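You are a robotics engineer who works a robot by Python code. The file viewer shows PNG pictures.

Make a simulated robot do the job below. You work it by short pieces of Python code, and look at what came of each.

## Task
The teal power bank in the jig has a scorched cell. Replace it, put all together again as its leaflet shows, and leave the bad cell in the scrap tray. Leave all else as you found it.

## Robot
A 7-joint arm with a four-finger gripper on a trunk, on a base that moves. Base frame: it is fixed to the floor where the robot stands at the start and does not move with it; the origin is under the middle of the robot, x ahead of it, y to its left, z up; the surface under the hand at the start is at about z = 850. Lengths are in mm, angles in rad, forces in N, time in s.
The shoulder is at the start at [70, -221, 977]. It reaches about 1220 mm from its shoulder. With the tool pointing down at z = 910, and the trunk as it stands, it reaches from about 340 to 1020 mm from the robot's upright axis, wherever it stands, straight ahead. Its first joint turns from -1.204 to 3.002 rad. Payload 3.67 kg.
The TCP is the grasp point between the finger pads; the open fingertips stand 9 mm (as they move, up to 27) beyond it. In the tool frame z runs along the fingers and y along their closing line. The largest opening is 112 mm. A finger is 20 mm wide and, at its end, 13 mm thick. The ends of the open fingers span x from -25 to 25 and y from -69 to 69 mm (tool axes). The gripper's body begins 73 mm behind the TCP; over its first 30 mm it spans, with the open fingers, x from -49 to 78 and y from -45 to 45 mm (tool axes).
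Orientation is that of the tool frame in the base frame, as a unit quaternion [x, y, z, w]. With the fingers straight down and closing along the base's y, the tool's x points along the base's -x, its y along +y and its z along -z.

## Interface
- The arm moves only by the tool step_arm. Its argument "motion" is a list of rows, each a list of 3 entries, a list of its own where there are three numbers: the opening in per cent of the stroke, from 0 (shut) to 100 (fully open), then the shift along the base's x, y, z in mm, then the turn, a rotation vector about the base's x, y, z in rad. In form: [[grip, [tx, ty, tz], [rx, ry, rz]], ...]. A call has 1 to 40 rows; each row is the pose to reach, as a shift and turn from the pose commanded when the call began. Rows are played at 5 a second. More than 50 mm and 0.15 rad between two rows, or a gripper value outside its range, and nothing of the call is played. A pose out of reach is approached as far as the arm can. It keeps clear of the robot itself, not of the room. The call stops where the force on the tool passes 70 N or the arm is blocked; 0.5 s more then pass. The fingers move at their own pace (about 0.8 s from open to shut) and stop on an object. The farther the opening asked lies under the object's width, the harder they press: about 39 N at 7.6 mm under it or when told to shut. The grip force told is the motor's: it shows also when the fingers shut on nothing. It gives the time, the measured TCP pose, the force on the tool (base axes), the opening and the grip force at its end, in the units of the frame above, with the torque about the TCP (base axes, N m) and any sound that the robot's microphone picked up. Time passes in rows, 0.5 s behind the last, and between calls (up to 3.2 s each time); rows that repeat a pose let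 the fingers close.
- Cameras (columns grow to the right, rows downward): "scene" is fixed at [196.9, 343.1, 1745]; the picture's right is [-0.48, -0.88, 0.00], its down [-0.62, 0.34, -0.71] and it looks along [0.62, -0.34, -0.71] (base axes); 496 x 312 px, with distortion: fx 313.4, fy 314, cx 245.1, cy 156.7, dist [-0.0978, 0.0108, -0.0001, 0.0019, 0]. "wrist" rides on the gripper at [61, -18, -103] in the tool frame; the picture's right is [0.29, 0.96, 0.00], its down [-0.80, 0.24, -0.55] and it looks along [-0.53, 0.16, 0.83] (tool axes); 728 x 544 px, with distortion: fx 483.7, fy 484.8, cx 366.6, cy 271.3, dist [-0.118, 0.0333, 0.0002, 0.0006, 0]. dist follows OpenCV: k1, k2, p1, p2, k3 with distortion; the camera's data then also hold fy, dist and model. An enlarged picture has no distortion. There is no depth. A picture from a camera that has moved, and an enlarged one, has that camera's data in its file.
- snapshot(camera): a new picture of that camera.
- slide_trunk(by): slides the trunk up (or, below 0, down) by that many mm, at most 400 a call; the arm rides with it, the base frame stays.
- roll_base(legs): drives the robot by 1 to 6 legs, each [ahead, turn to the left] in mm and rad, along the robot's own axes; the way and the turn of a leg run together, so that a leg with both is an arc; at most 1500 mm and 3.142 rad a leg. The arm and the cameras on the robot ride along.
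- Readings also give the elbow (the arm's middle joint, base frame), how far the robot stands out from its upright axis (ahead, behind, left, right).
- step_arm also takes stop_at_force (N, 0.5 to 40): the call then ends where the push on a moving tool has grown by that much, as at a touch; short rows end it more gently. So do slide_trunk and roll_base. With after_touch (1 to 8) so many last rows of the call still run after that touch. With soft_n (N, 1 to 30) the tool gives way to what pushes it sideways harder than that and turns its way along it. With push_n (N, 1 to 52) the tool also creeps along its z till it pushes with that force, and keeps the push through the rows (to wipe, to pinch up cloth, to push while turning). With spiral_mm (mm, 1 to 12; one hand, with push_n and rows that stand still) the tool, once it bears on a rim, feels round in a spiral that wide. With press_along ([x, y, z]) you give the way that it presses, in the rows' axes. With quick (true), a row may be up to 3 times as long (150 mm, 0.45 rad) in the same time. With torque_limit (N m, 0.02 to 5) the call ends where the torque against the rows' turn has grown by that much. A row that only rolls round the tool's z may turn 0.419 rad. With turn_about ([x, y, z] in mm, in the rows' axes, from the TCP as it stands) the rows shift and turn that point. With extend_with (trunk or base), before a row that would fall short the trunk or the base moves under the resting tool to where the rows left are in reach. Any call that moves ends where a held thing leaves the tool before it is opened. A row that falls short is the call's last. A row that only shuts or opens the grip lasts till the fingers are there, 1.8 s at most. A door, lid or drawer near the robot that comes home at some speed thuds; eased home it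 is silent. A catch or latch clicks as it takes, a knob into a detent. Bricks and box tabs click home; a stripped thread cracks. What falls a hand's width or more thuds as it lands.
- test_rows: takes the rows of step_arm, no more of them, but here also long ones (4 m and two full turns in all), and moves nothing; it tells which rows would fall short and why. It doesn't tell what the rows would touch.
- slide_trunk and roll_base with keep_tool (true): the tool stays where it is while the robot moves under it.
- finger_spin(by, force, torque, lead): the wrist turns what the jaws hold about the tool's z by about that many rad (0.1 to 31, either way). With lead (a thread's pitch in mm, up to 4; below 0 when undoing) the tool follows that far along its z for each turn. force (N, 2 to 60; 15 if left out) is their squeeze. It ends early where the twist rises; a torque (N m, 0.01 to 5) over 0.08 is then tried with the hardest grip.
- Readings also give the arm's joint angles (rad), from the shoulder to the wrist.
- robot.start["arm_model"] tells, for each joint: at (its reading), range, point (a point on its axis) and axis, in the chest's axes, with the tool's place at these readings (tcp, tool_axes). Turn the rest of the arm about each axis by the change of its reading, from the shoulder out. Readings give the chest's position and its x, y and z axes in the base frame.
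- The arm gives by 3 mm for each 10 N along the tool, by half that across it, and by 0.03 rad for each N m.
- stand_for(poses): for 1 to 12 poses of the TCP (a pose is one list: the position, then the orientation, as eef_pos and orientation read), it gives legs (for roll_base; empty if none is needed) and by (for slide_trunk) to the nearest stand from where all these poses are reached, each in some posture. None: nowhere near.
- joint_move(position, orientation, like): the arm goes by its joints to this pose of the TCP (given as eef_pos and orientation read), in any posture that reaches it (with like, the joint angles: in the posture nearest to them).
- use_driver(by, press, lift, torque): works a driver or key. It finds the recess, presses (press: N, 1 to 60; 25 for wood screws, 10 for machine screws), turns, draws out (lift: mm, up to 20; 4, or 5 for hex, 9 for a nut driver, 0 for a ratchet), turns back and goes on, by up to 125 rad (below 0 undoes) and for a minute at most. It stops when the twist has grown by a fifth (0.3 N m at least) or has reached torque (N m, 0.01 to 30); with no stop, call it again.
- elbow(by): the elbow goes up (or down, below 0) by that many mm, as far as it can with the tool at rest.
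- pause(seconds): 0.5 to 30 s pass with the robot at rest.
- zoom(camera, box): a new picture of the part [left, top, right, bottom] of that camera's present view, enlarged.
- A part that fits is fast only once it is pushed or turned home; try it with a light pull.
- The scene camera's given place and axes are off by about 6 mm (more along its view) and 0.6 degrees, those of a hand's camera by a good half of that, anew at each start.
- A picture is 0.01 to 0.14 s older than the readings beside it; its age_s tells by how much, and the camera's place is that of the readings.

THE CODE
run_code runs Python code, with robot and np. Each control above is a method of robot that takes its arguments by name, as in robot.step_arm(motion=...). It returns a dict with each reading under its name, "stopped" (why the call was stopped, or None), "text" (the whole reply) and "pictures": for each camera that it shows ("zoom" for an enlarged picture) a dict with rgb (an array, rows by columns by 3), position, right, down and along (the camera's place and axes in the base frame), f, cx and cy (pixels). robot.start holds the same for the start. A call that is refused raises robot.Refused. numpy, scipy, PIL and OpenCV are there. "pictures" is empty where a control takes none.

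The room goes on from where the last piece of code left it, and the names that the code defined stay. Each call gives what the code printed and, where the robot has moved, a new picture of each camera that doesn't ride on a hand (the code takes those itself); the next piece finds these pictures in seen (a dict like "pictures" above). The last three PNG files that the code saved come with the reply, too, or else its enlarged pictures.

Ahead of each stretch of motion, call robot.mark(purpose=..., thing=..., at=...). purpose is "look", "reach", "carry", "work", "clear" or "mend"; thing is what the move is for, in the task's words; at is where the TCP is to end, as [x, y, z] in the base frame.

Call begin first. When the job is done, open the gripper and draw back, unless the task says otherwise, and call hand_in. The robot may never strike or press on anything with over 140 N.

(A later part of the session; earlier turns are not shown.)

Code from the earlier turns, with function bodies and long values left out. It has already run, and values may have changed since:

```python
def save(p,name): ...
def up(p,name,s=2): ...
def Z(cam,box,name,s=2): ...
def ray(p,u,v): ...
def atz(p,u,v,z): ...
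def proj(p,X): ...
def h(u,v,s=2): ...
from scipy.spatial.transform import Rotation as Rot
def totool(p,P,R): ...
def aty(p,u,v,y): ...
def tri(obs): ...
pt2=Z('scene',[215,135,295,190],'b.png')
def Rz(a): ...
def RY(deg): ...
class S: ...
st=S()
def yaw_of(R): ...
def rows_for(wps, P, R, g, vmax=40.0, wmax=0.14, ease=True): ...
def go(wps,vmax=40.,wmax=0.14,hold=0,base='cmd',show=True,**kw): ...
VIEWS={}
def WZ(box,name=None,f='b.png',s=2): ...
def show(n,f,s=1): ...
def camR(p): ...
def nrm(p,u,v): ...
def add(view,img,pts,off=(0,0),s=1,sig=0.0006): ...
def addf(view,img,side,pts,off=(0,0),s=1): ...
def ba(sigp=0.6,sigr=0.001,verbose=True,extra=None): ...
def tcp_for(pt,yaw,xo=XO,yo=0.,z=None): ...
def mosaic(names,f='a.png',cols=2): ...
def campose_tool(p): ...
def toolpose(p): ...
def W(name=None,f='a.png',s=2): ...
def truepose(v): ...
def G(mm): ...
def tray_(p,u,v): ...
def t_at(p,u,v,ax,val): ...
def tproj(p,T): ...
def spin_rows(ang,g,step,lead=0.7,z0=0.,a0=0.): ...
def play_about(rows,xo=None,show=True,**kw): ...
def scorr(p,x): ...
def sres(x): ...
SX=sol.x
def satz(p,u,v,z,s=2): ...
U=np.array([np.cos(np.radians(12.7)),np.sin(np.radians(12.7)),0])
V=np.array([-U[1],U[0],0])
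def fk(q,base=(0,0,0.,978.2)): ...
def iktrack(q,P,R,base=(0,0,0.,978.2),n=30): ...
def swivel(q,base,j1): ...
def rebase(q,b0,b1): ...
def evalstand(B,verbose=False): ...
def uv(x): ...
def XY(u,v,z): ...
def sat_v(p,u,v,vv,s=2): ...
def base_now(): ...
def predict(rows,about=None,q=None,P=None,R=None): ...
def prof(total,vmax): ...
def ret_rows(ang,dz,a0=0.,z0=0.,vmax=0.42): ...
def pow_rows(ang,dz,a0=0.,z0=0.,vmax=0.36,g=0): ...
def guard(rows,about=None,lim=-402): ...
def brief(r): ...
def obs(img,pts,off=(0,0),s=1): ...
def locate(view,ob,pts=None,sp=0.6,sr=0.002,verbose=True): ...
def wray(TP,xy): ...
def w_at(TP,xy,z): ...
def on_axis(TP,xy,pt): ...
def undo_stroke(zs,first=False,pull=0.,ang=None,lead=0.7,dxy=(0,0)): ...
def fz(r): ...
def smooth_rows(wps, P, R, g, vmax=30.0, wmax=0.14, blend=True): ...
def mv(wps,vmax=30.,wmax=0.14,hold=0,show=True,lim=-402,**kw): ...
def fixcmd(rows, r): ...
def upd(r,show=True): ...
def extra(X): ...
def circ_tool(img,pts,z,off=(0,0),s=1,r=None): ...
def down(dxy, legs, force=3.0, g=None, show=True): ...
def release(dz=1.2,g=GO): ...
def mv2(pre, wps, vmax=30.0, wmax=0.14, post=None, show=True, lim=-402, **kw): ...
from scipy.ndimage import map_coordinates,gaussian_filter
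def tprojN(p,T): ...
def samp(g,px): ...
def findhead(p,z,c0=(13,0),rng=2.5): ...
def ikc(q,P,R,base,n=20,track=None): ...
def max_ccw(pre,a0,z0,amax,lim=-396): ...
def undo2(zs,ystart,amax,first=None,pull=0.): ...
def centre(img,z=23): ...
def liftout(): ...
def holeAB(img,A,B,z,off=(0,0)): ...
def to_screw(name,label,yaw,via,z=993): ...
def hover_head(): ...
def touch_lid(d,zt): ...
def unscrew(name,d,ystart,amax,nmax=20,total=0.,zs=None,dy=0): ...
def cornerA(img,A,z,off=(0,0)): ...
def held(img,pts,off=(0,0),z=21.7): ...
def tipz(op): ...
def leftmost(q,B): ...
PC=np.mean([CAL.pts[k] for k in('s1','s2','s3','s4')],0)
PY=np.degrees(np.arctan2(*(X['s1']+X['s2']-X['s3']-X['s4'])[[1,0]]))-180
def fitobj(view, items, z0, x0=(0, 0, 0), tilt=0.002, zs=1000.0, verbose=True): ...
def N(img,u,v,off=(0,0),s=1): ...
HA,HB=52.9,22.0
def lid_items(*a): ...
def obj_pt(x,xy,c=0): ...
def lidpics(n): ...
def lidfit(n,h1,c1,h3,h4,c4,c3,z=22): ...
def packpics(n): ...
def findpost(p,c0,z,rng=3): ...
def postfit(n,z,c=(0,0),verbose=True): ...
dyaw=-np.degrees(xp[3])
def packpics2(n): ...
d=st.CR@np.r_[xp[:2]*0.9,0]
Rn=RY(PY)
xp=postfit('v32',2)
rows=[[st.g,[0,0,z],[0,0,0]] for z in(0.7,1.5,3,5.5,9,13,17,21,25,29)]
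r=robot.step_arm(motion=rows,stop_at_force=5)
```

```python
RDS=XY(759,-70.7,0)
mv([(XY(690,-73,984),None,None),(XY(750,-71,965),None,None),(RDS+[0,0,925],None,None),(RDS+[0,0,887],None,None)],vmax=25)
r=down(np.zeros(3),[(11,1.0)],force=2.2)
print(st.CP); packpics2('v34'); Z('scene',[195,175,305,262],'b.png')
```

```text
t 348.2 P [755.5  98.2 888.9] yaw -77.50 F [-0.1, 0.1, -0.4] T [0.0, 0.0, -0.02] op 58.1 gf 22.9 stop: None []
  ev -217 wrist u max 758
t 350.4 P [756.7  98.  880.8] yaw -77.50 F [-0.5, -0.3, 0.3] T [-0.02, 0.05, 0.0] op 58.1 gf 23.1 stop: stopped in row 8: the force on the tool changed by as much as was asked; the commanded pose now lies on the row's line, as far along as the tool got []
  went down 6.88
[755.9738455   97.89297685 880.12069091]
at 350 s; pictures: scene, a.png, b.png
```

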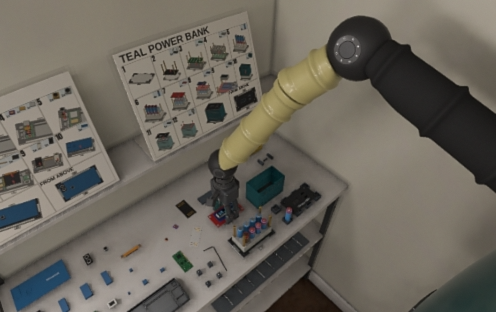

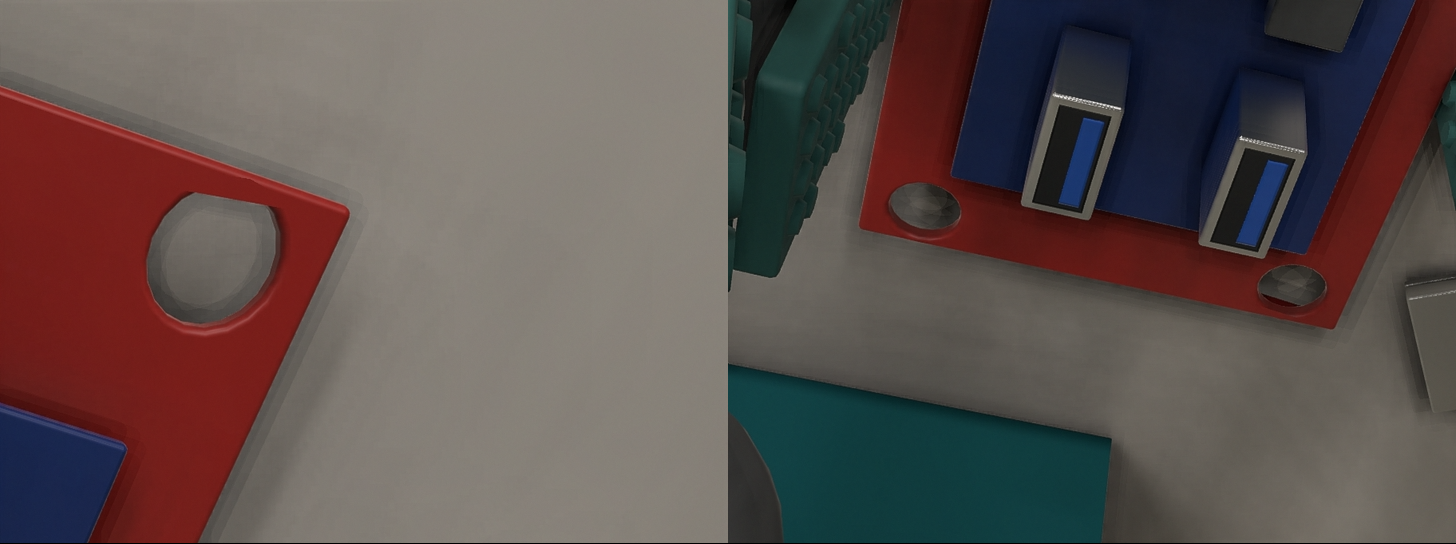

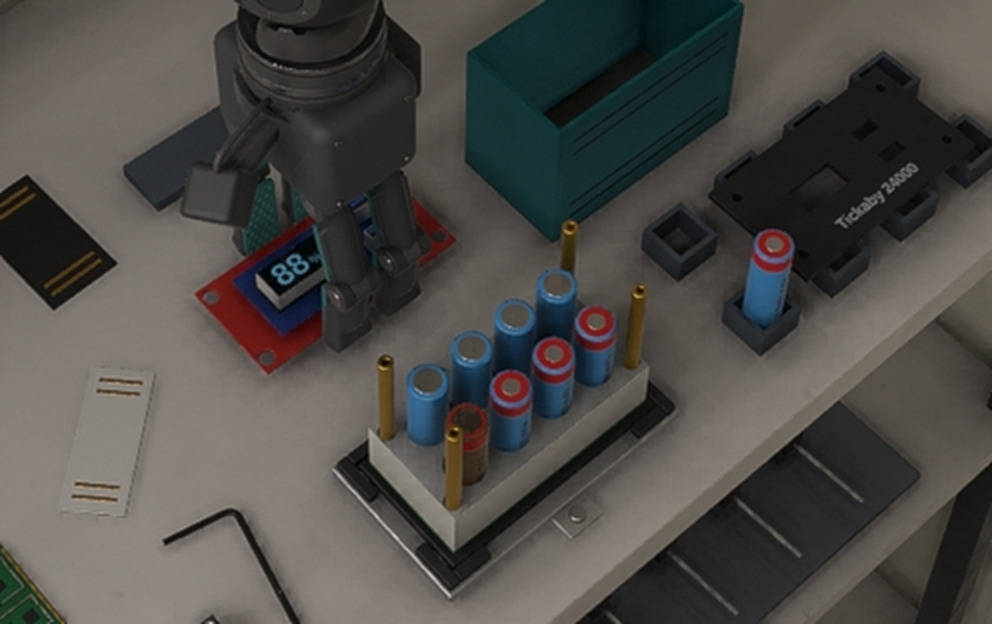

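```python
RDR=(st.CP.copy(),st.CR.copy())
pcs=Z('scene',[228,212,278,252],'a.png')
print(uv(PC))
```

```text
[634.3 -75.9 955. ]
at 350 s; pictures: a.png
```

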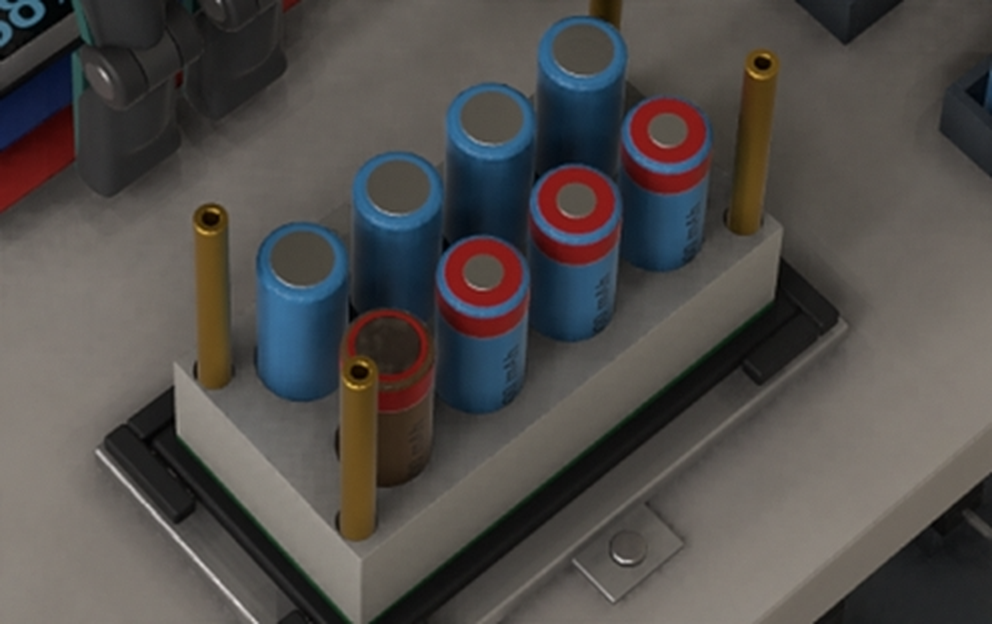

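```python
for n,q in dict(p1=(210,217),p2=(359,371),p3=(761,63)).items(): print(n,uv(satz(pcs,*q,948.2)-PC)[:2])
for n,q in dict(b1=(303,256),b2=(398,186),b3=(491,117),b4=(583,49),f1=(388,346),f2=(482,271),f3=(576,201),f4=(666,130)).items(): print(n,uv(satz(pcs,*q,928)-PC)[:2])
for z in(888,892,896): print(z,[uv(satz(pcs,*q,z)-PC)[:2] for q in((175,362),(362,562),(782,224))])
def Rtilt(theta,phi):
    # tool z leans theta from straight down toward bench direction (u sin phi, -v cos phi); camera side (+x) low
    t,p=np.radians(theta),np.radians(phi); hdir=U*np.sin(p)-V*np.cos(p)
    z=hdir*np.sin(t)+np.array([0,0,-np.cos(t)]); x=-hdir*np.cos(t)+np.array([0,0,-np.sin(t)]); return np.array([x,np.cross(z,x),z]).T
BAD=PC+U*-12+V*36; YC=142.7
B=base_now(); q=np.array(st.r['joint angles'])
q=ikc(q,XY(750,-65,985),RY(-50),B); q=ikc(q,XY(680,-45,990),RY(50),B); q=ikc(q,tcp_for(BAD,YC,20,z=937),RY(YC),B); print('cell',q.round(2),int(fk(q,B)[2][3]@V))
q=ikc(q,tcp_for(BAD,YC,20,z=1030),RY(YC),B); q=ikc(q,XY(700,-90,1030),RY(50),B); q=ikc(q,XY(770,-160,1030),Rtilt(10,45),B); print(q.round(2),int(fk(q,B)[2][3]@V))
Rt=Rtilt(55,45); Pt=XY(965,-345,862)-Rt@[20,0,73]
q=ikc(q,Pt+[0,0,50],Rt,B); q=ikc(q,Pt,Rt,B); f=fk(q,B); print('tray',q.round(2),'elbow',uv(f[2][3]),'wrist',uv(f[2][5]),'tcp',uv(f[0]),uv(Pt))
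```

```text
p1 [20.7 52.8]
p2 [-23.3  52.8]
p3 [-23.  -52.4]
b1 [12.1 36.6]
b2 [12. 12.]
b3 [ 12.  -12.8]
b4 [ 12.  -37.8]
f1 [-13.8  37.1]
f2 [-13.2  12.2]
f3 [-13.5 -12.5]
f4 [-13.1 -37.4]
888 [array([29.3, 56.1]), array([-28.7,  56.3]), array([-27.5, -59.6])]
892 [array([27.4, 57.6]), array([-30.4,  57.7]), array([-29.1, -57.6])]
896 [array([25.5, 59. ]), array([-32. ,  59.1]), array([-30.8, -55.6])]
cell [ 1.86  0.1   0.84  1.86 -1.45 -0.83 -0.89] -367
[ 2.16 -0.08  0.43  1.63 -0.85 -0.61  1.58] -277
tray [ 1.8  -0.15  0.24  1.29 -1.98 -0.83  2.45] elbow [ 533.6 -258.7 1439.2] wrist [ 802.5 -182.5 1047.3] tcp [ 930.8 -310.8  920.3] [ 930.8 -310.8  920.3]
at 350 s; pictures: none, as the robot has not moved
```

```python
BAD=PC+U*-12.6+V*37.2; YC=146.7; XC=19.
c=st.CP.copy()
robot.mark(purpose='clear',thing='red board',at=(c+[0,0,40]).tolist())
mv2([[G(68),[0,0,-0.2],[0,0,0]]]*2,[(c+[0,0,32],None,G(68))],vmax=18,show=False); W('v35',None)
tg=tcp_for(BAD,YC,XC,z=980)
robot.mark(purpose='reach',thing='scorched cell',at=[float(tg[0]),float(tg[1]),937])
mv([(XY(745,-66,975),RY(-50),G(55)),(XY(690,-48,995),RY(45),G(35)),(tg+[0,0,10],RY(YC-10),G(25)),(tg,RY(YC),G(24))],vmax=30,wmax=0.25,quick=True)
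W('v36'); WZ([290,90,490,240],'v36a',None); mosaic(['v35','v36a'],'b.png')
```

```text
t 355.8 P [599.6 109.2 981.5] yaw 146.65 F [-0.4, -0.3, 0.6] T [0.03, 0.0, -0.02] op 24.4 gf 0.1 stop: None []
  ev -382 wrist u max 755
at 356 s; pictures: scene, a.png, b.png
```

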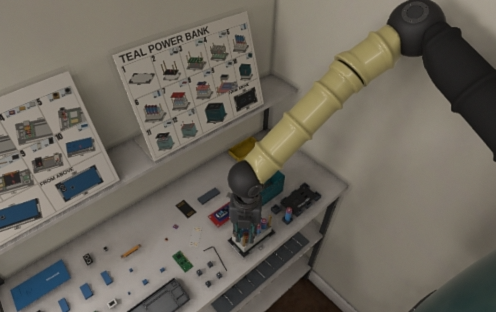

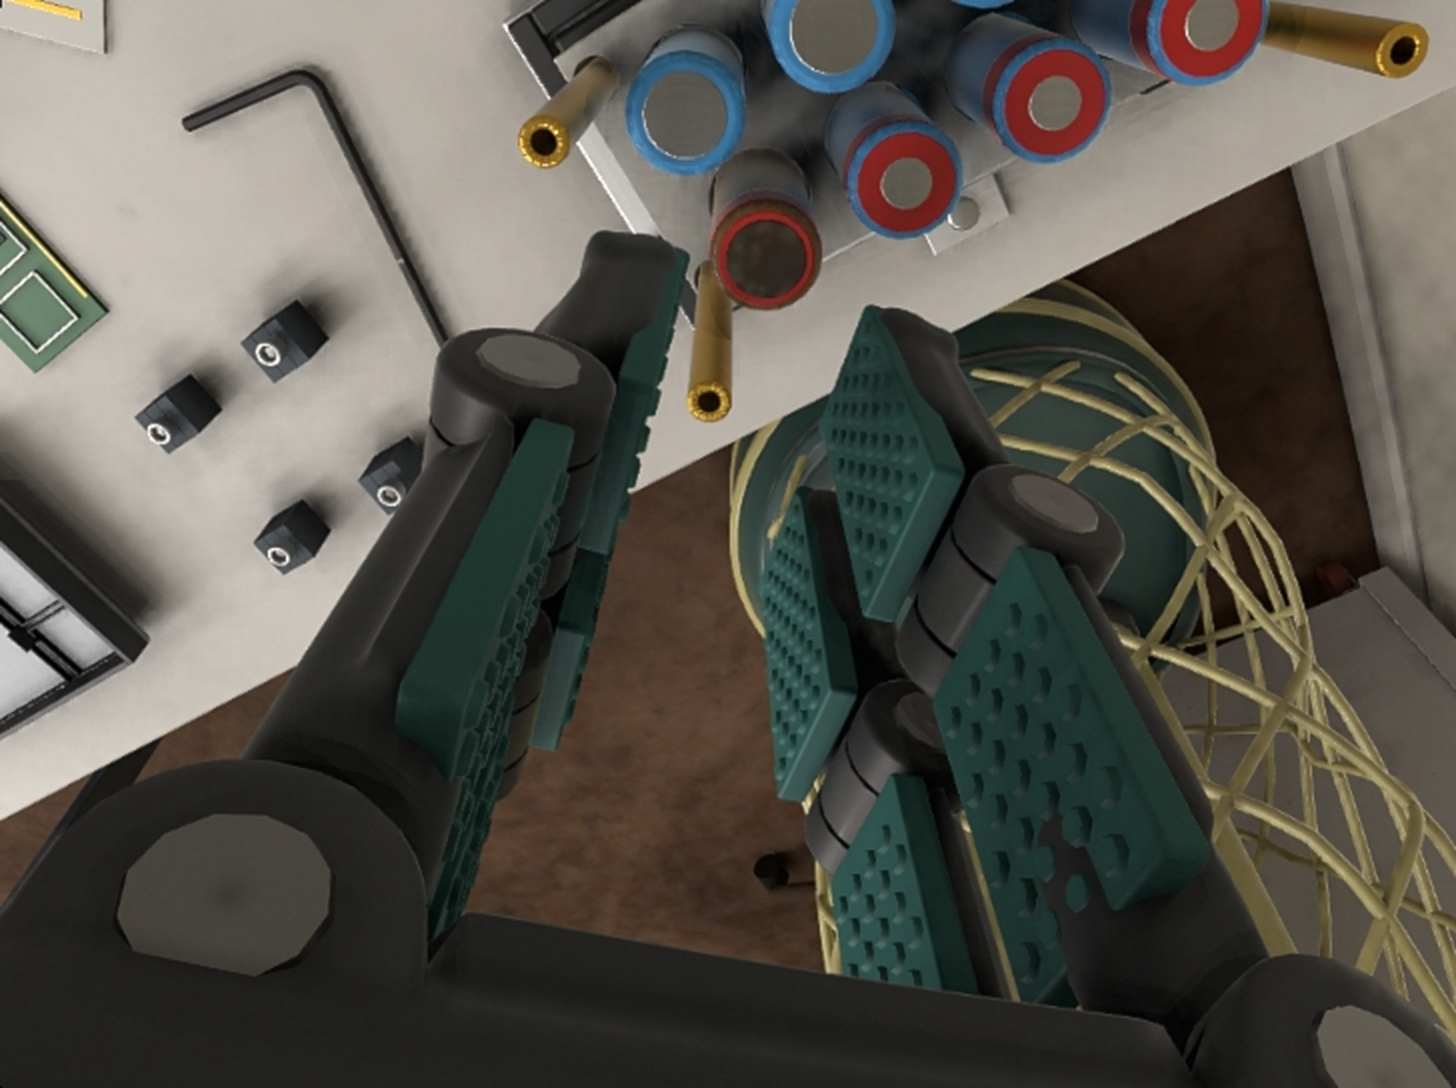

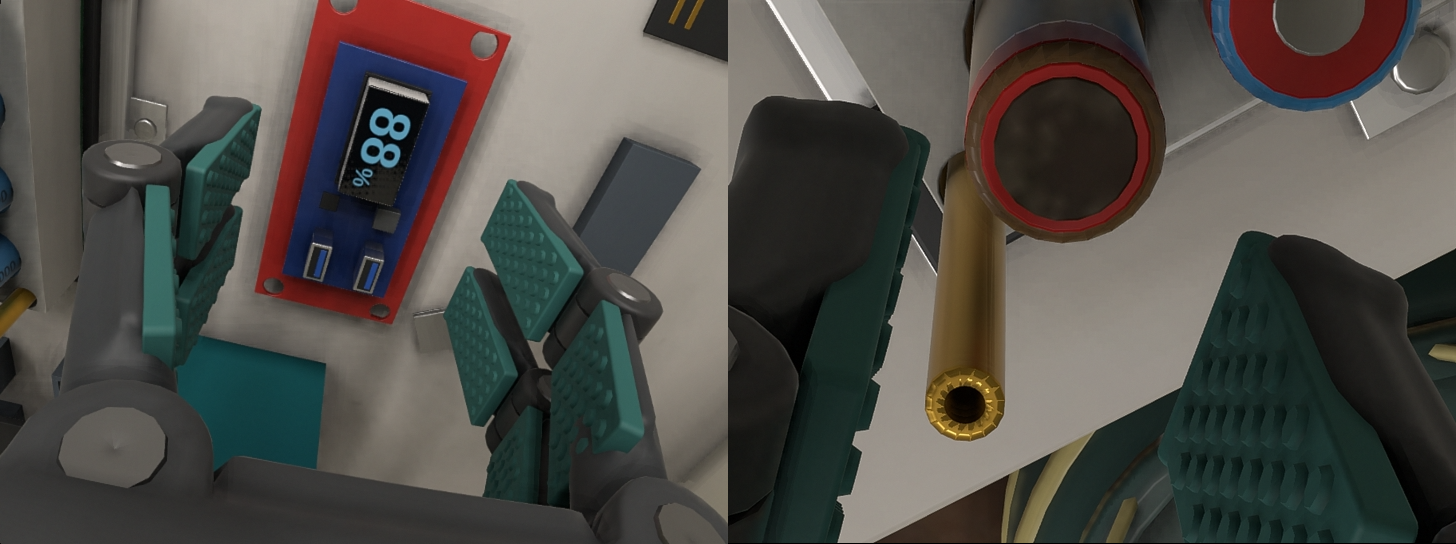

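```python
def N2(v,u_,v_): return N(v,u_,v_,(0,0),2)
it=[((HA,HB,0),N2('v36',544,141)),((HA,-HB,0),N('v36a',965,404,(728,0))),((-HA,-HB,0),N2('v36',1402,49))]
xp=fitobj('v36',it,33,x0=(50,20,np.radians(223.9)))
def o2t(x,m): return Rot.from_rotvec([x[4],x[5],0]).as_matrix()@Rz(x[3])@np.array(m,float)+x[:3]
for nm,q in dict(bad=N('v36a',1066,149,(728,0)),b1=N2('v36',685,115),f2=N2('v36',905,182),f3=N2('v36',1054,103)).items():
    m=obj_pt(xp,q,20.2); print(nm,m.round(2),o2t(xp,m).round(2))
print('post',o2t(xp,(HA,-HB,0)).round(2))
print('dia',np.linalg.norm(obj_pt(xp,N('v36a',964,145,(728,0)),21)-obj_pt(xp,N('v36a',1166,140,(728,0)),21)))
```

```text
obj in tool [54.82 17.53 32.84] turn about tool z 223.89 deg tilt [ 0.     -0.0011] res [-0.3  0.5  0.1 -0.9  0.2  0.2]
bad [ 37.27 -12.67  20.2 ] [19.16  0.82 52.99]
b1 [37.29 13.09 20.2 ] [ 37.01 -17.75  53.01]
f2 [ 12.48 -12.35  20.2 ] [37.25 17.78 53.02]
f3 [-12.56 -12.41  20.2 ] [55.25 35.19 53.04]
post [ 1.45 -3.29 32.77]
dia 18.432195490991656
at 356 s; pictures: none, as the robot has not moved
```

```python
d=st.CR@np.array([-0.2,0.8,0])
r=down(d,[(22,5),(44,5)],force=4)
W('v37',None); WZ([290,100,490,250],'v37a',None); WZ([250,0,600,200],'v37b',None); mosaic(['v37a','v37b'])
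```

```text
t 358.2 P [599.4 109.8 937. ] yaw 146.54 F [0.1, 0.5, 0.0] T [0.0, -0.03, 0.03] op 24.4 gf 0.0 stop: None []
at 358 s; pictures: scene, a.png
```

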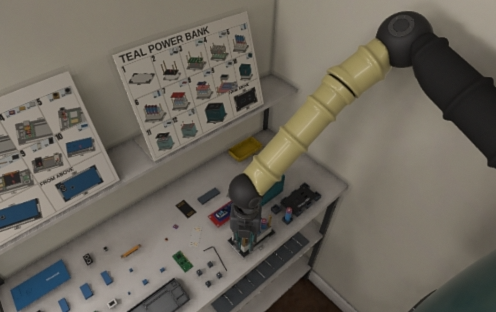

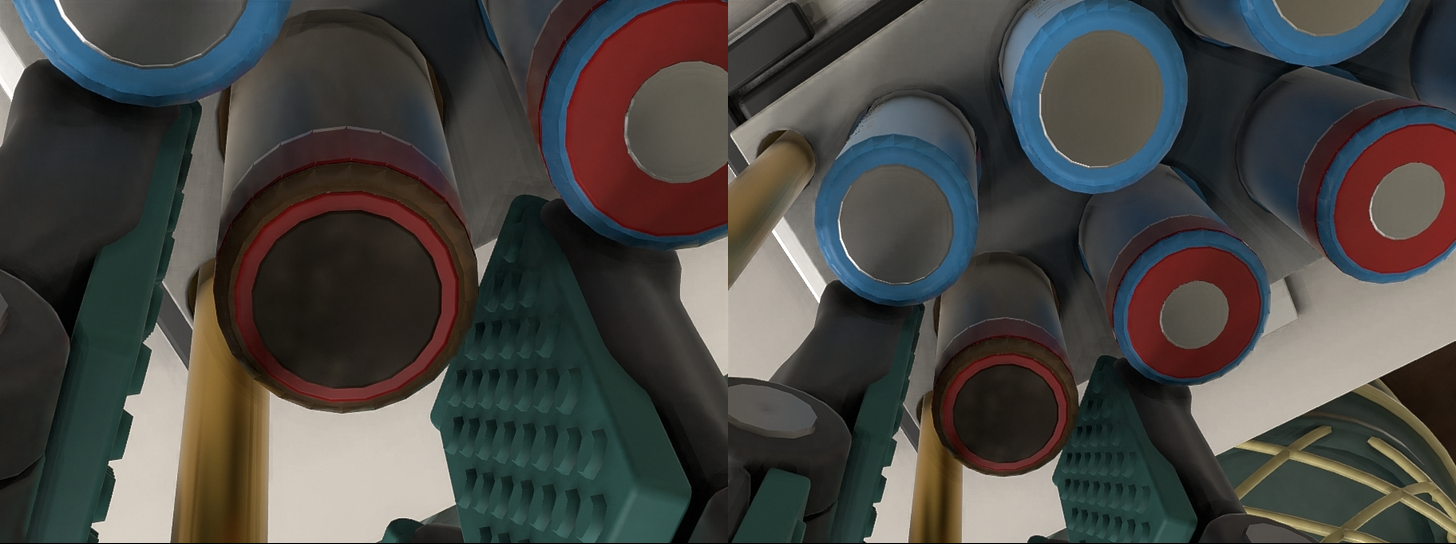

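```python
ct=t_at(VIEWS['v37a'],346,297,2,9.2); print(ct)
d=st.CR@np.array([0,ct[1]*0.8,0])
go([(st.CP+d,None,G(21)),(None,None,G(12))],hold=2)
W('v38',None); WZ([290,100,490,250],'v38a',None); WZ([250,0,600,200],'v38b',None)
CELLP=(st.CP.copy(),st.CR.copy())
robot.mark(purpose='carry',thing='scorched cell',at=Pt.tolist())
rows=[[st.g,[0,0,z],[0,0,0]] for z in(1,3,6,10,15,20,25,30,35,40)]
r=robot.step_arm(motion=rows,stop_at_force=6); upd(r)
if r['stopped']: fixcmd(rows,r)
else: st.CP=st.CP+rows[-1][1]
W('v39',None); WZ([290,100,490,250],'v39a',None); mosaic(['v38a','v39a','v39']); Z('scene',[222,205,282,255],'b.png')
```

```text
[ 1.94429585e+01 -2.91093698e-03  9.20000000e+00]
t 359.4 P [599.2 109.8 937. ] yaw 146.54 F [-0.6, 0.3, 0.2] T [-0.02, 0.02, 0.0] op 18.5 gf 23.1 stop: None ['mean force: [0.11, -0.04, -0.04]']
t 361.9 P [598.6 109.8 976.8] yaw 146.54 F [-0.5, 0.0, -0.1] T [0.01, 0.02, -0.01] op 18.5 gf 23.0 stop: None []
at 362 s; pictures: scene, a.png, b.png
```

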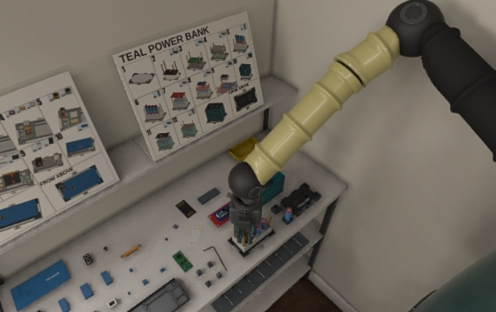

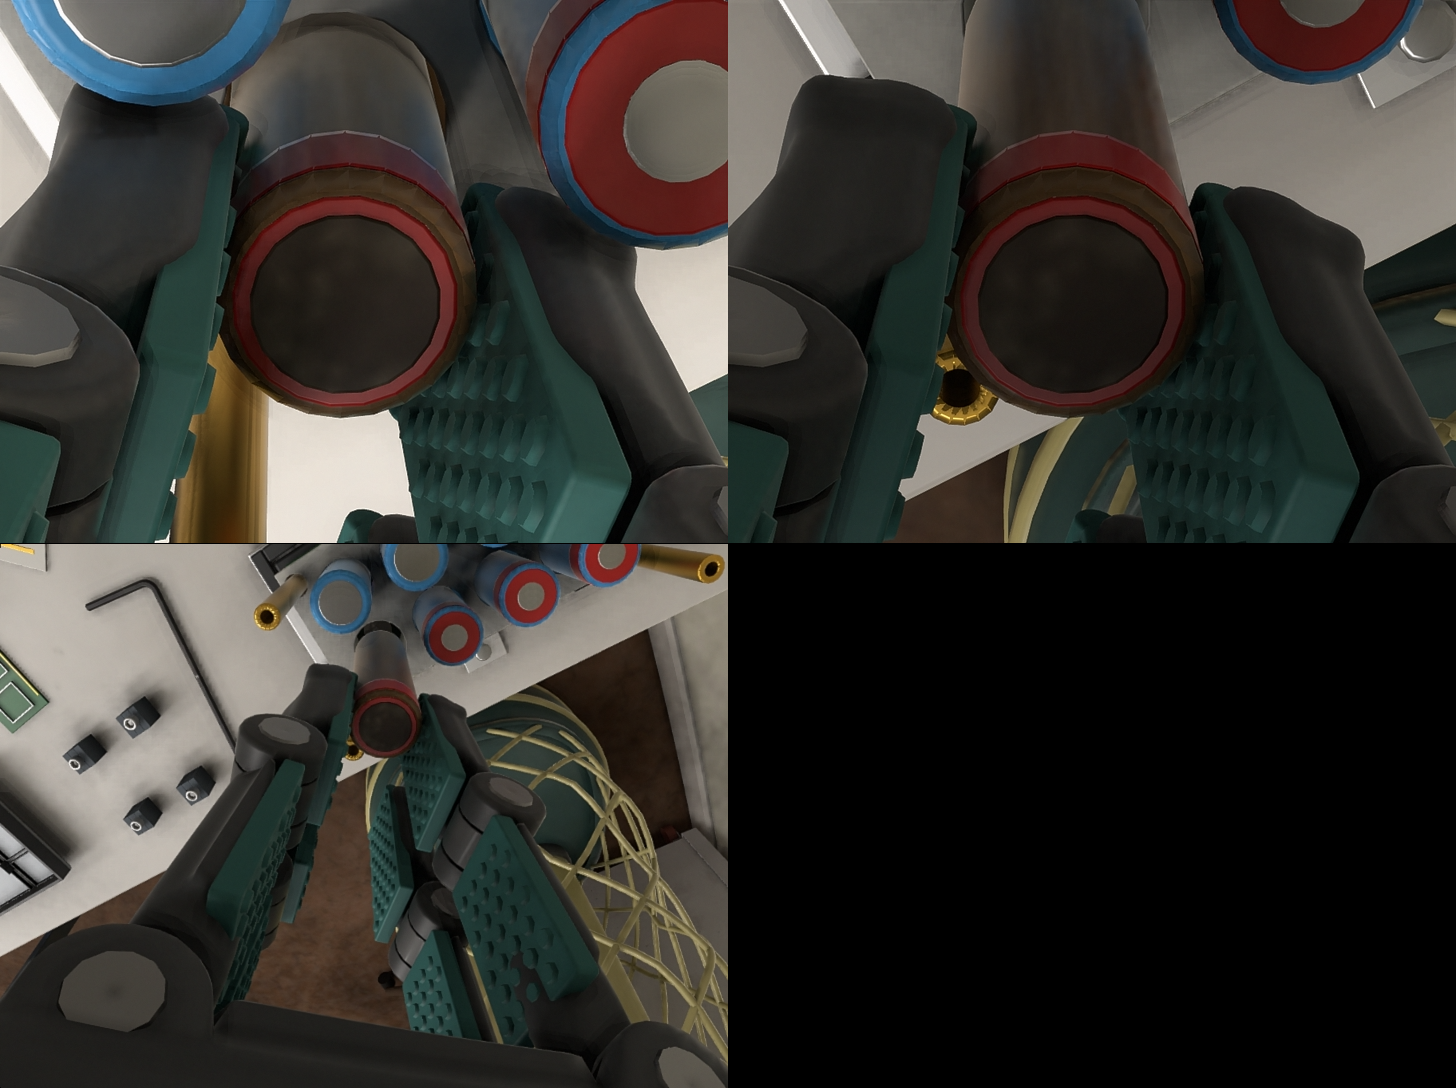

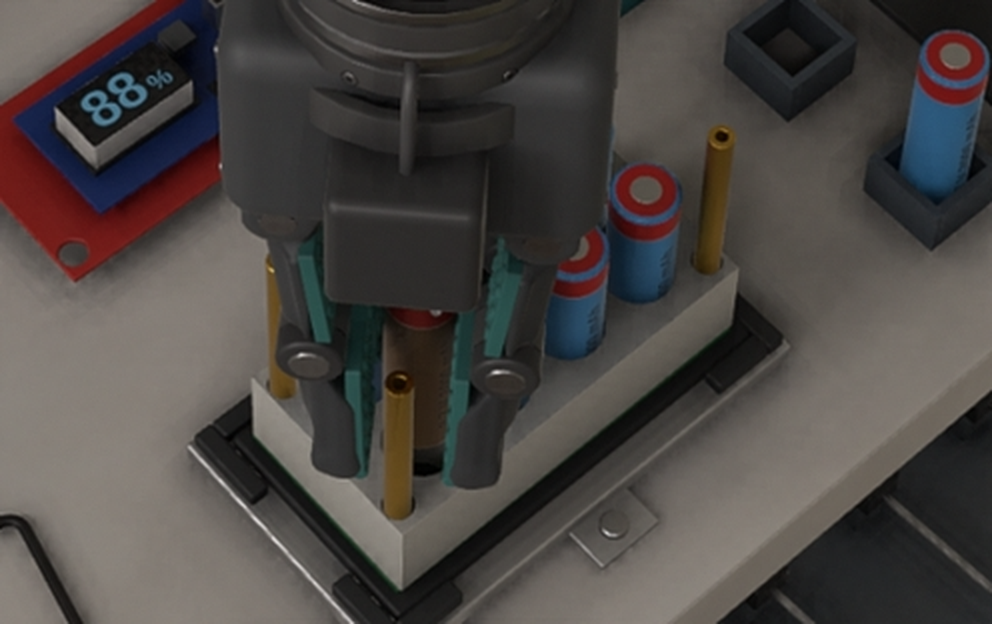

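```python
def tray_tri():
    TP=toolpose(VIEWS['v29']); Xc,e=tri([wray(TP,N('v29',655,277)),ray(scorr(pt2,SX),*h(322,266))]); print('tray FL corner',uv(Xc),e)
tray_tri()
BOX={'shelf':((858,1010),(-500,600),(1105,1122)),'leaflet':((865,1000),(-330,600),(1120,1500)),'sleeve':((700,770),(-292,-164),(850,937)),'wall':((0,1100),(-600,-498),(0,2000)),'back':((1003,1100),(-600,600),(0,2000)),
 'table':((560,1005),(-500,600),(800,850)),'pack':((600,668),(-138,-14),(850,949)),'Hrest':((842,878),(-385,-315),(850,864)),'red':((729,789),(-129,-12),(850,880)),'spare':((594,616),(-219,-197),(850,917))}
def handpts(op,extra=None):
    P=[(x,s*y,z,0) for x in(-25,25) for s in(-1,1) for y,z in((op/2,27),(op/2+13,27),(op/2+20,-20),(op/2+20,-40))]
    P+=[(x,y,z,0) for x in(-49,49) for y in(-45,45) for z in(-73,-120,-170)]+[(x,y,z,0) for x in(45,82) for y in(-42,5) for z in(-78,-135)]+[(0,0,-190,48),(0,0,-221,45)]
    return np.array(P+(extra or []),float)
def clearance(rows,op,extra=None,skip=()):
    q=np.array(st.r['joint angles']); B=base_now(); P0_,R0_,_,_=fk(q,B); H=handpts(op,extra); best={}
    for i,(g,t,a) in enumerate(rows):
        Rn=Rot.from_rotvec(a).as_matrix(); q=ikc(q,P0_+t,Rn@R0_,B,n=2); f=fk(q,B)
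        pts=np.c_[(st.CP+t)+H[:,:3]@(Rn@st.CR).T,H[:,3]]
        pts=np.vstack([pts]+[np.r_[f[2][5]+(f[2][3]-f[2][5])*s,r_] for s,r_ in zip(np.linspace(0.1,1,10),np.linspace(45,62,10))])
        w=np.c_[pts[:,:3]@U,pts[:,:3]@V,pts[:,2]]
        for k,b in BOX.items():
            if k in skip: continue
            b=np.array(b,float); dd=np.linalg.norm(np.maximum(0,np.maximum(b[:,0]-w,w-b[:,1])),axis=1)-pts[:,3]
            if k not in best or dd.min()<best[k][0]: best[k]=(int(dd.min()),i)
    print(best,'q',q.round(2))
Rt=Rtilt(60,35); Pt=XY(966,-352,863)-Rt@[19.4,0,74]
c=st.CP.copy()
wps=[(c+[0,0,58],None,None),(XY(660,-65,1042),RY(70),None),(XY(740,-130,1035),Rtilt(12,35),None),(XY(850,-215,990),Rtilt(48,35),None),(Pt-Rt@[0,0,25]+[0,0,25],Rt,None)]
rows,_=smooth_rows(wps,st.CP,st.CR,st.g,vmax=30,wmax=0.145); print(len(rows),uv(Pt))
cellp=[(19.4,0,z,9.2) for z in(20,45,65)]
clearance(rows[4:],18.5,cellp); print(robot.test_rows(motion=rows[:40])['text'])
```

```text
tray FL corner [ 907.4 -256.5  876.8] [4.75, 4.75]
35 [ 934.8 -307.4  916.8]
{'shelf': (0, 28), 'leaflet': (13, 27), 'sleeve': (11, 22), 'wall': (40, 0), 'back': (41, 30), 'table': (45, 30), 'pack': (12, 0), 'Hrest': (59, 28), 'red': (71, 22), 'spare': (120, 11)} q [ 1.79 -0.15  0.36  1.26 -1.9  -1.08  2.43]
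would fall short: row 25, 26, 27, 28, 29, 30, 31, 32, 33, 34, 35 (row 25: joint 7 at its end (1 is at the shoulder); short by 1.0 mm and 1.344 rad; another posture of the arm reaches the last pose; with extend_with the robot looks for a place from which the rows are in reach)
at 362 s; pictures: scene
```

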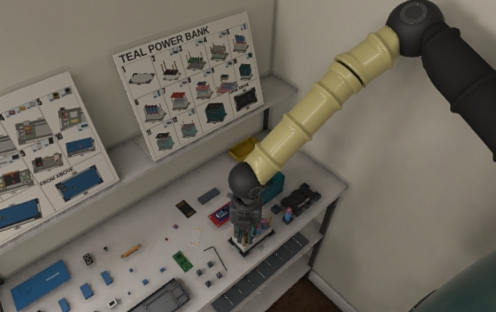

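```python
def traj(rows,every=3):
    q=np.array(st.r['joint angles']); B=base_now(); P0_,R0_,_,_=fk(q,B)
    for i,(g,t,a) in enumerate(rows):
        q=ikc(q,P0_+t,Rot.from_rotvec(a).as_matrix()@R0_,B,n=2); f=fk(q,B)
        if i%every==0 or i==len(rows)-1: print(i,q.round(2),'e',uv(f[2][3]).round(0),'w',uv(f[2][5]).round(0))
traj(rows)
def Rt2(theta,phi,roll): return Rtilt(theta,phi)@Rz(np.radians(roll))
print(yaw_of(Rtilt(0,35)),yaw_of(Rt2(0,35,-30)))
```

```text
0 [ 1.91  0.14  0.89  1.9  -1.4  -0.88 -0.98] e [ 493. -385. 1511.] w [ 608.  -25. 1213.]
3 [ 1.98  0.17  0.92  1.91 -1.32 -0.91 -0.82] e [ 479. -394. 1543.] w [ 616.  -31. 1258.]
6 [ 2.    0.16  0.88  1.88 -1.27 -0.88 -0.46] e [ 475. -391. 1555.] w [ 632.  -44. 1261.]
9 [ 2.03  0.15  0.83  1.85 -1.21 -0.85 -0.1 ] e [ 472. -384. 1567.] w [ 648.  -56. 1263.]
12 [ 2.07  0.12  0.77  1.83 -1.16 -0.8   0.27] e [ 468. -372. 1584.] w [ 661.  -68. 1264.]
15 [ 2.12  0.08  0.69  1.82 -1.14 -0.72  0.68] e [ 463. -348. 1605.] w [ 667.  -78. 1262.]
18 [ 2.16  0.01  0.61  1.8  -1.09 -0.65  1.07] e [ 460. -314. 1623.] w [ 677.  -84. 1260.]
21 [ 2.19 -0.07  0.52  1.76 -1.   -0.61  1.43] e [ 459. -275. 1635.] w [ 690.  -87. 1257.]
24 [ 2.21 -0.14  0.45  1.71 -0.88 -0.6   1.76] e [ 459. -238. 1638.] w [ 708.  -89. 1254.]
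27 [ 2.11 -0.15  0.45  1.62 -1.34 -0.77  2.21] e [ 484. -240. 1593.] w [ 730.  -80. 1211.]
30 [ 1.94 -0.15  0.45  1.48 -1.75 -1.03  2.43] e [ 516. -247. 1515.] w [ 760.  -82. 1134.]
33 [ 1.82 -0.15  0.37  1.29 -1.88 -1.08  2.43] e [ 532. -253. 1450.] w [ 806. -124. 1075.]
34 [ 1.79 -0.15  0.36  1.26 -1.9  -1.08  2.43] e [ 534. -254. 1438.] w [ 813. -131. 1066.]
-42.300000000000004 -12.300000000000006
at 362 s; pictures: none, as the robot has not moved
```

```python
for th,ph,ro in((60,38,0),(60,38,-20),(58,40,-30)):
    Rt=Rt2(th,ph,ro); Pt=XY(965,-350,864)-Rt@[19.4,0,74]; pre=Pt-Rt@[0,0,45]
    wps=[(c+[0,0,58],None,None),(XY(670,-65,1042),RY(75),None),(XY(770,-140,1030),Rt2(25,ph,ro-25),None),(Pt-Rt@[0,0,100],Rt2(th-4,ph,ro),None),(pre,Rt,None)]
    rows,_=smooth_rows(wps,st.CP,st.CR,st.g,vmax=30,wmax=0.145); print(th,ph,ro,len(rows),uv(Pt))
    rows2=rows+[[st.g,(Pt-st.CP).tolist(),rows[-1][2]]]
    clearance(rows2[4:],18.5,cellp); print(robot.test_rows(motion=rows2[:40])['text'])
```

```text
60 38 0 30 [ 931.5 -307.1  917.8]
{'shelf': (11, 21), 'leaflet': (26, 21), 'sleeve': (7, 25), 'wall': (40, 0), 'back': (31, 26), 'table': (9, 26), 'pack': (13, 0), 'Hrest': (45, 26), 'red': (65, 25), 'spare': (124, 9)} q [ 1.73 -0.13  0.34  1.21 -1.99 -1.04  2.44]
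would fall short: row 27, 28, 29, 30, 31 (row 27: joint 7 at its end (1 is at the shoulder); short by 7.0 mm and 1.484 rad; another posture of the arm reaches the last pose; with extend_with the robot looks for a place from which the rows are in reach)
60 38 -20 28 [ 936.4 -302.6  916.8]
{'shelf': (15, 20), 'leaflet': (29, 20), 'sleeve': (14, 21), 'wall': (40, 0), 'back': (24, 24), 'table': (9, 24), 'pack': (13, 0), 'Hrest': (51, 24), 'red': (68, 23), 'spare': (123, 8)} q [ 1.72 -0.13  0.35  1.19 -1.99 -1.04  2.07]
every row is in reach
58 40 -30 27 [ 937.8 -302.5  917.5]
{'shelf': (18, 19), 'leaflet': (32, 19), 'sleeve': (20, 14), 'wall': (40, 0), 'back': (22, 23), 'table': (9, 23), 'pack': (13, 0), 'Hrest': (52, 21), 'red': (80, 11), 'spare': (123, 8)} q [ 1.74 -0.13  0.33  1.21 -1.98 -0.98  1.89]
every row is in reach
at 362 s; pictures: scene
```

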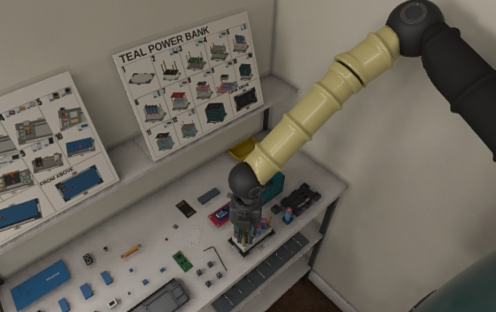

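```python
th,ph,ro=59,39,-25
Rt=Rt2(th,ph,ro); Pt=XY(965,-350,864)-Rt@[19.4,0,74]; pre=Pt-Rt@[0,0,45]
def byw(w,R): return (XY(*w)+R@[0,0,221],R,None)
wps=[(c+[0,0,62],None,None),byw((670,-40,1262),RY(80)),byw((715,-45,1238),Rt2(20,ph,ro-35)),byw((745,-62,1175),Rt2(42,ph,ro-12)),(Pt-Rt@[0,0,105],Rt,None),(pre,Rt,None)]
rows,_=smooth_rows(wps,st.CP,st.CR,st.g,vmax=30,wmax=0.145); print(len(rows),uv(Pt))
rows2=rows+[[st.g,(Pt-st.CP).tolist(),rows[-1][2]]]
clearance(rows2[4:],18.5,cellp); print(robot.test_rows(motion=rows2[:40])['text']); print(predict(rows)['ev']); traj(rows2,4)
```

```text
28 [ 937.2 -302.6  917.2]
{'shelf': (11, 18), 'leaflet': (25, 18), 'sleeve': (17, 21), 'wall': (45, 0), 'back': (23, 24), 'table': (9, 24), 'pack': (15, 0), 'Hrest': (52, 22), 'red': (74, 15), 'spare': (142, 9)} q [ 1.72 -0.11  0.37  1.2  -2.01 -1.03  1.97]
every row is in reach
-394.98599483549543
0 [ 1.91  0.14  0.89  1.9  -1.4  -0.88 -0.98] e [ 493. -385. 1511.] w [ 608.  -25. 1212.]
4 [ 1.98  0.16  0.91  1.89 -1.29 -0.91 -0.73] e [ 479. -389. 1546.] w [ 625.  -29. 1262.]
8 [ 2.01  0.13  0.87  1.82 -1.21 -0.88 -0.27] e [ 479. -374. 1558.] w [ 654.  -36. 1263.]
12 [ 2.07  0.06  0.76  1.77 -1.21 -0.8   0.26] e [ 476. -340. 1584.] w [ 675.  -45. 1260.]
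16 [ 2.13 -0.07  0.61  1.71 -1.24 -0.74  0.83] e [ 475. -274. 1607.] w [ 698.  -46. 1247.]
20 [ 2.08 -0.15  0.51  1.61 -1.51 -0.83  1.47] e [ 490. -239. 1581.] w [ 728.  -54. 1205.]
24 [ 1.89 -0.15  0.45  1.45 -1.94 -1.11  2.02] e [ 524. -249. 1485.] w [ 758.  -80. 1100.]
28 [ 1.72 -0.11  0.37  1.2  -2.01 -1.03  1.97] e [ 537. -274. 1403.] w [ 818. -153. 1032.]
at 362 s; pictures: scene
```

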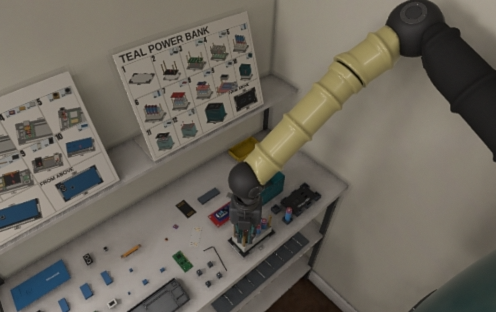

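```python
wps=[(c+[0,0,62],None,None),(XY(670,-45,1040),RY(80),None),(XY(745,-75,1022),Rt2(20,ph,ro-35),None),(XY(805,-105,985),Rt2(42,ph,ro-12),None),(XY(870,-165,950),Rt,None),(XY(905,-235,945),Rt,None),(pre+U*5,Rt,None)]
rows,_=smooth_rows(wps,st.CP,st.CR,st.g,vmax=30,wmax=0.145); print(len(rows),uv(pre))
rows2=rows+[[st.g,(Pt-st.CP).tolist(),rows[-1][2]]]
clearance(rows2[4:],18.5,cellp); print(robot.test_rows(motion=rows2[:40])['text']); print(predict(rows)['ev']); traj(rows2,4)
```

```text
30 [ 912.9 -272.6  940.4]
{'shelf': (31, 25), 'leaflet': (47, 25), 'sleeve': (3, 22), 'wall': (44, 0), 'back': (23, 26), 'table': (9, 26), 'pack': (14, 7), 'Hrest': (53, 26), 'red': (43, 21), 'spare': (143, 5)} q [ 1.69 -0.04  0.49  1.2  -2.1  -1.1   1.93]
every row is in reach
-395.0504513496189
0 [ 1.91  0.14  0.89  1.9  -1.4  -0.88 -0.98] e [ 493. -385. 1511.] w [ 608.  -25. 1213.]
4 [ 1.98  0.16  0.91  1.89 -1.29 -0.91 -0.72] e [ 479. -390. 1546.] w [ 625.  -31. 1261.]
8 [ 2.01  0.13  0.86  1.82 -1.21 -0.88 -0.25] e [ 478. -376. 1558.] w [ 655.  -40. 1262.]
12 [ 2.07  0.04  0.75  1.78 -1.22 -0.78  0.31] e [ 477. -333. 1586.] w [ 671.  -41. 1256.]
16 [ 2.13 -0.12  0.61  1.72 -1.24 -0.73  0.92] e [ 477. -250. 1607.] w [ 687.  -22. 1238.]
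20 [ 2.   -0.15  0.62  1.61 -1.63 -0.99  1.61] e [ 506. -239. 1545.] w [ 703.    3. 1178.]
24 [ 1.79 -0.15  0.59  1.41 -2.   -1.27  2.  ] e [ 534. -246. 1441.] w [ 744.  -12. 1077.]
28 [ 1.75 -0.07  0.52  1.3  -2.07 -1.17  1.97] e [ 534. -291. 1418.] w [ 794. -110. 1057.]
30 [ 1.69 -0.04  0.49  1.2  -2.1  -1.1   1.93] e [ 534. -307. 1389.] w [ 818. -153. 1032.]
at 362 s; pictures: scene
```

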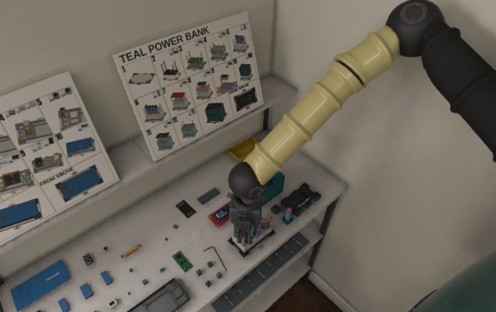

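```python
Rs=[RY(80),Rt2(20,ph,ro-35),Rt2(42,ph,ro-12),Rt,Rt,Rt]
BX=np.array([BOX[k] for k in('shelf','sleeve','back','pack','red','Hrest')],float); MB=np.array([U,V,[0,0,1.]])
def quickclear(Wp,Rs,H,last):
    pts=[]
    P=[XY(*w) for w in Wp]+[last]; RR=Rs+[Rs[-1]]
    for i in range(len(P)-1):
        rv=Rot.from_matrix(RR[i+1]@RR[i].T).as_rotvec()
        for s in np.linspace(0,1,6):
            R=Rot.from_rotvec(rv*s).as_matrix()@RR[i]; p=P[i]+(P[i+1]-P[i])*s
            w=(p+H[:,:3]@R.T)@MB.T; wr=(p-R[:,2]*221)@MB.T
            fa=np.array([wr+(np.array([520,-260,wr[2]+370])-wr)*k for k in(.1,.2,.3,.4)])
            pts.append(np.c_[np.vstack([w,fa]),np.r_[H[:,3],[47,49,51,53]]])
    pts=np.vstack(pts); w=pts[:,None,:3]
    dd=np.linalg.norm(np.maximum(0,np.maximum(BX[None,:,:,0]-w,w-BX[None,:,:,1])),axis=2)-pts[:,3:]
    return dd.min(0)
H=handpts(18.5,cellp+[(63,-18,-105,24)])
W0=np.array([(670,-45,1045),(745,-75,1028),(810,-115,990),(880,-175,958),(915,-235,948),(925,-280,938.)])
def cost(Wp):
    cl=quickclear(Wp,Rs,H,Pt); return np.sum(np.exp(-(cl-[0,0,-12,-8,0,0]*np.array(1))/8))+2e-4*np.sum(np.linalg.norm(np.diff(Wp,axis=0),axis=1))+2e-5*np.sum(np.diff(Wp,2,axis=0)**2)*0.05
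rng=np.random.default_rng(0); Wb=W0.copy(); cb=cost(Wb)
for it in range(1500):
    Wn=Wb.copy(); i=rng.integers(1,6); Wn[i]+=rng.normal(0,5,3); Wn[5,2]=max(Wn[5,2],936); cn=cost(Wn)
    if cn<cb: Wb,cb=Wn,cn
print(Wb.round(0),quickclear(Wb,Rs,H,Pt).round(0))
wps=[(c+[0,0,62],None,None)]+[(XY(*w),R,None) for w,R in zip(Wb,Rs)]
rows,_=smooth_rows(wps,st.CP,st.CR,st.g,vmax=30,wmax=0.145); print(len(rows))
rows2=rows+[[st.g,(Pt-st.CP).tolist(),rows[-1][2]]]
clearance(rows2[4:],18.5,cellp); print(robot.test_rows(motion=rows2[:40])['text']); print(predict(rows)['ev'])
```

```text
[[ 670.  -45. 1045.]
 [ 744.  -85. 1037.]
 [ 811. -127. 1011.]
 [ 867. -171.  983.]
 [ 910. -226.  952.]
 [ 933. -268.  936.]] [26. 19. 23. 22. 61. 53.]
30
{'shelf': (25, 25), 'leaflet': (41, 25), 'sleeve': (18, 22), 'wall': (43, 0), 'back': (23, 26), 'table': (9, 26), 'pack': (16, 0), 'Hrest': (53, 26), 'red': (61, 22), 'spare': (143, 8)} q [ 1.7  -0.06  0.47  1.2  -2.08 -1.09  1.94]
every row is in reach
-395.15403267517956
at 362 s; pictures: scene
```

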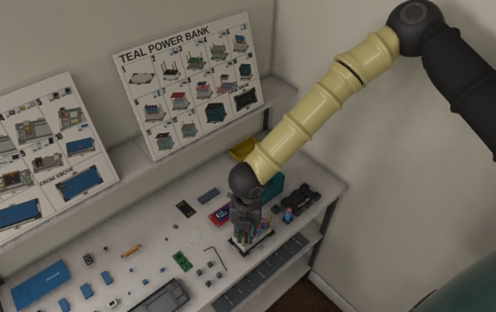

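```python
robot.mark(purpose='carry',thing='scorched cell',at=Pt.tolist())
mv(wps[:4],vmax=30,wmax=0.145); print(st.r['joint angles'])
W('v40'); Z('scene',[190,90,330,220],'b.png')
```

```text
t 367.0 P [ 820.5   55.3 1011.9] yaw -1.10 F [-0.2, 0.0, -0.5] T [0.04, 0.03, -0.01] op 18.5 gf 22.4 stop: None []
  ev -211 wrist u max 717
[2.039, -0.208, 0.527, 1.587, -1.639, -0.974, 1.758]
at 367 s; pictures: scene, a.png, b.png
```

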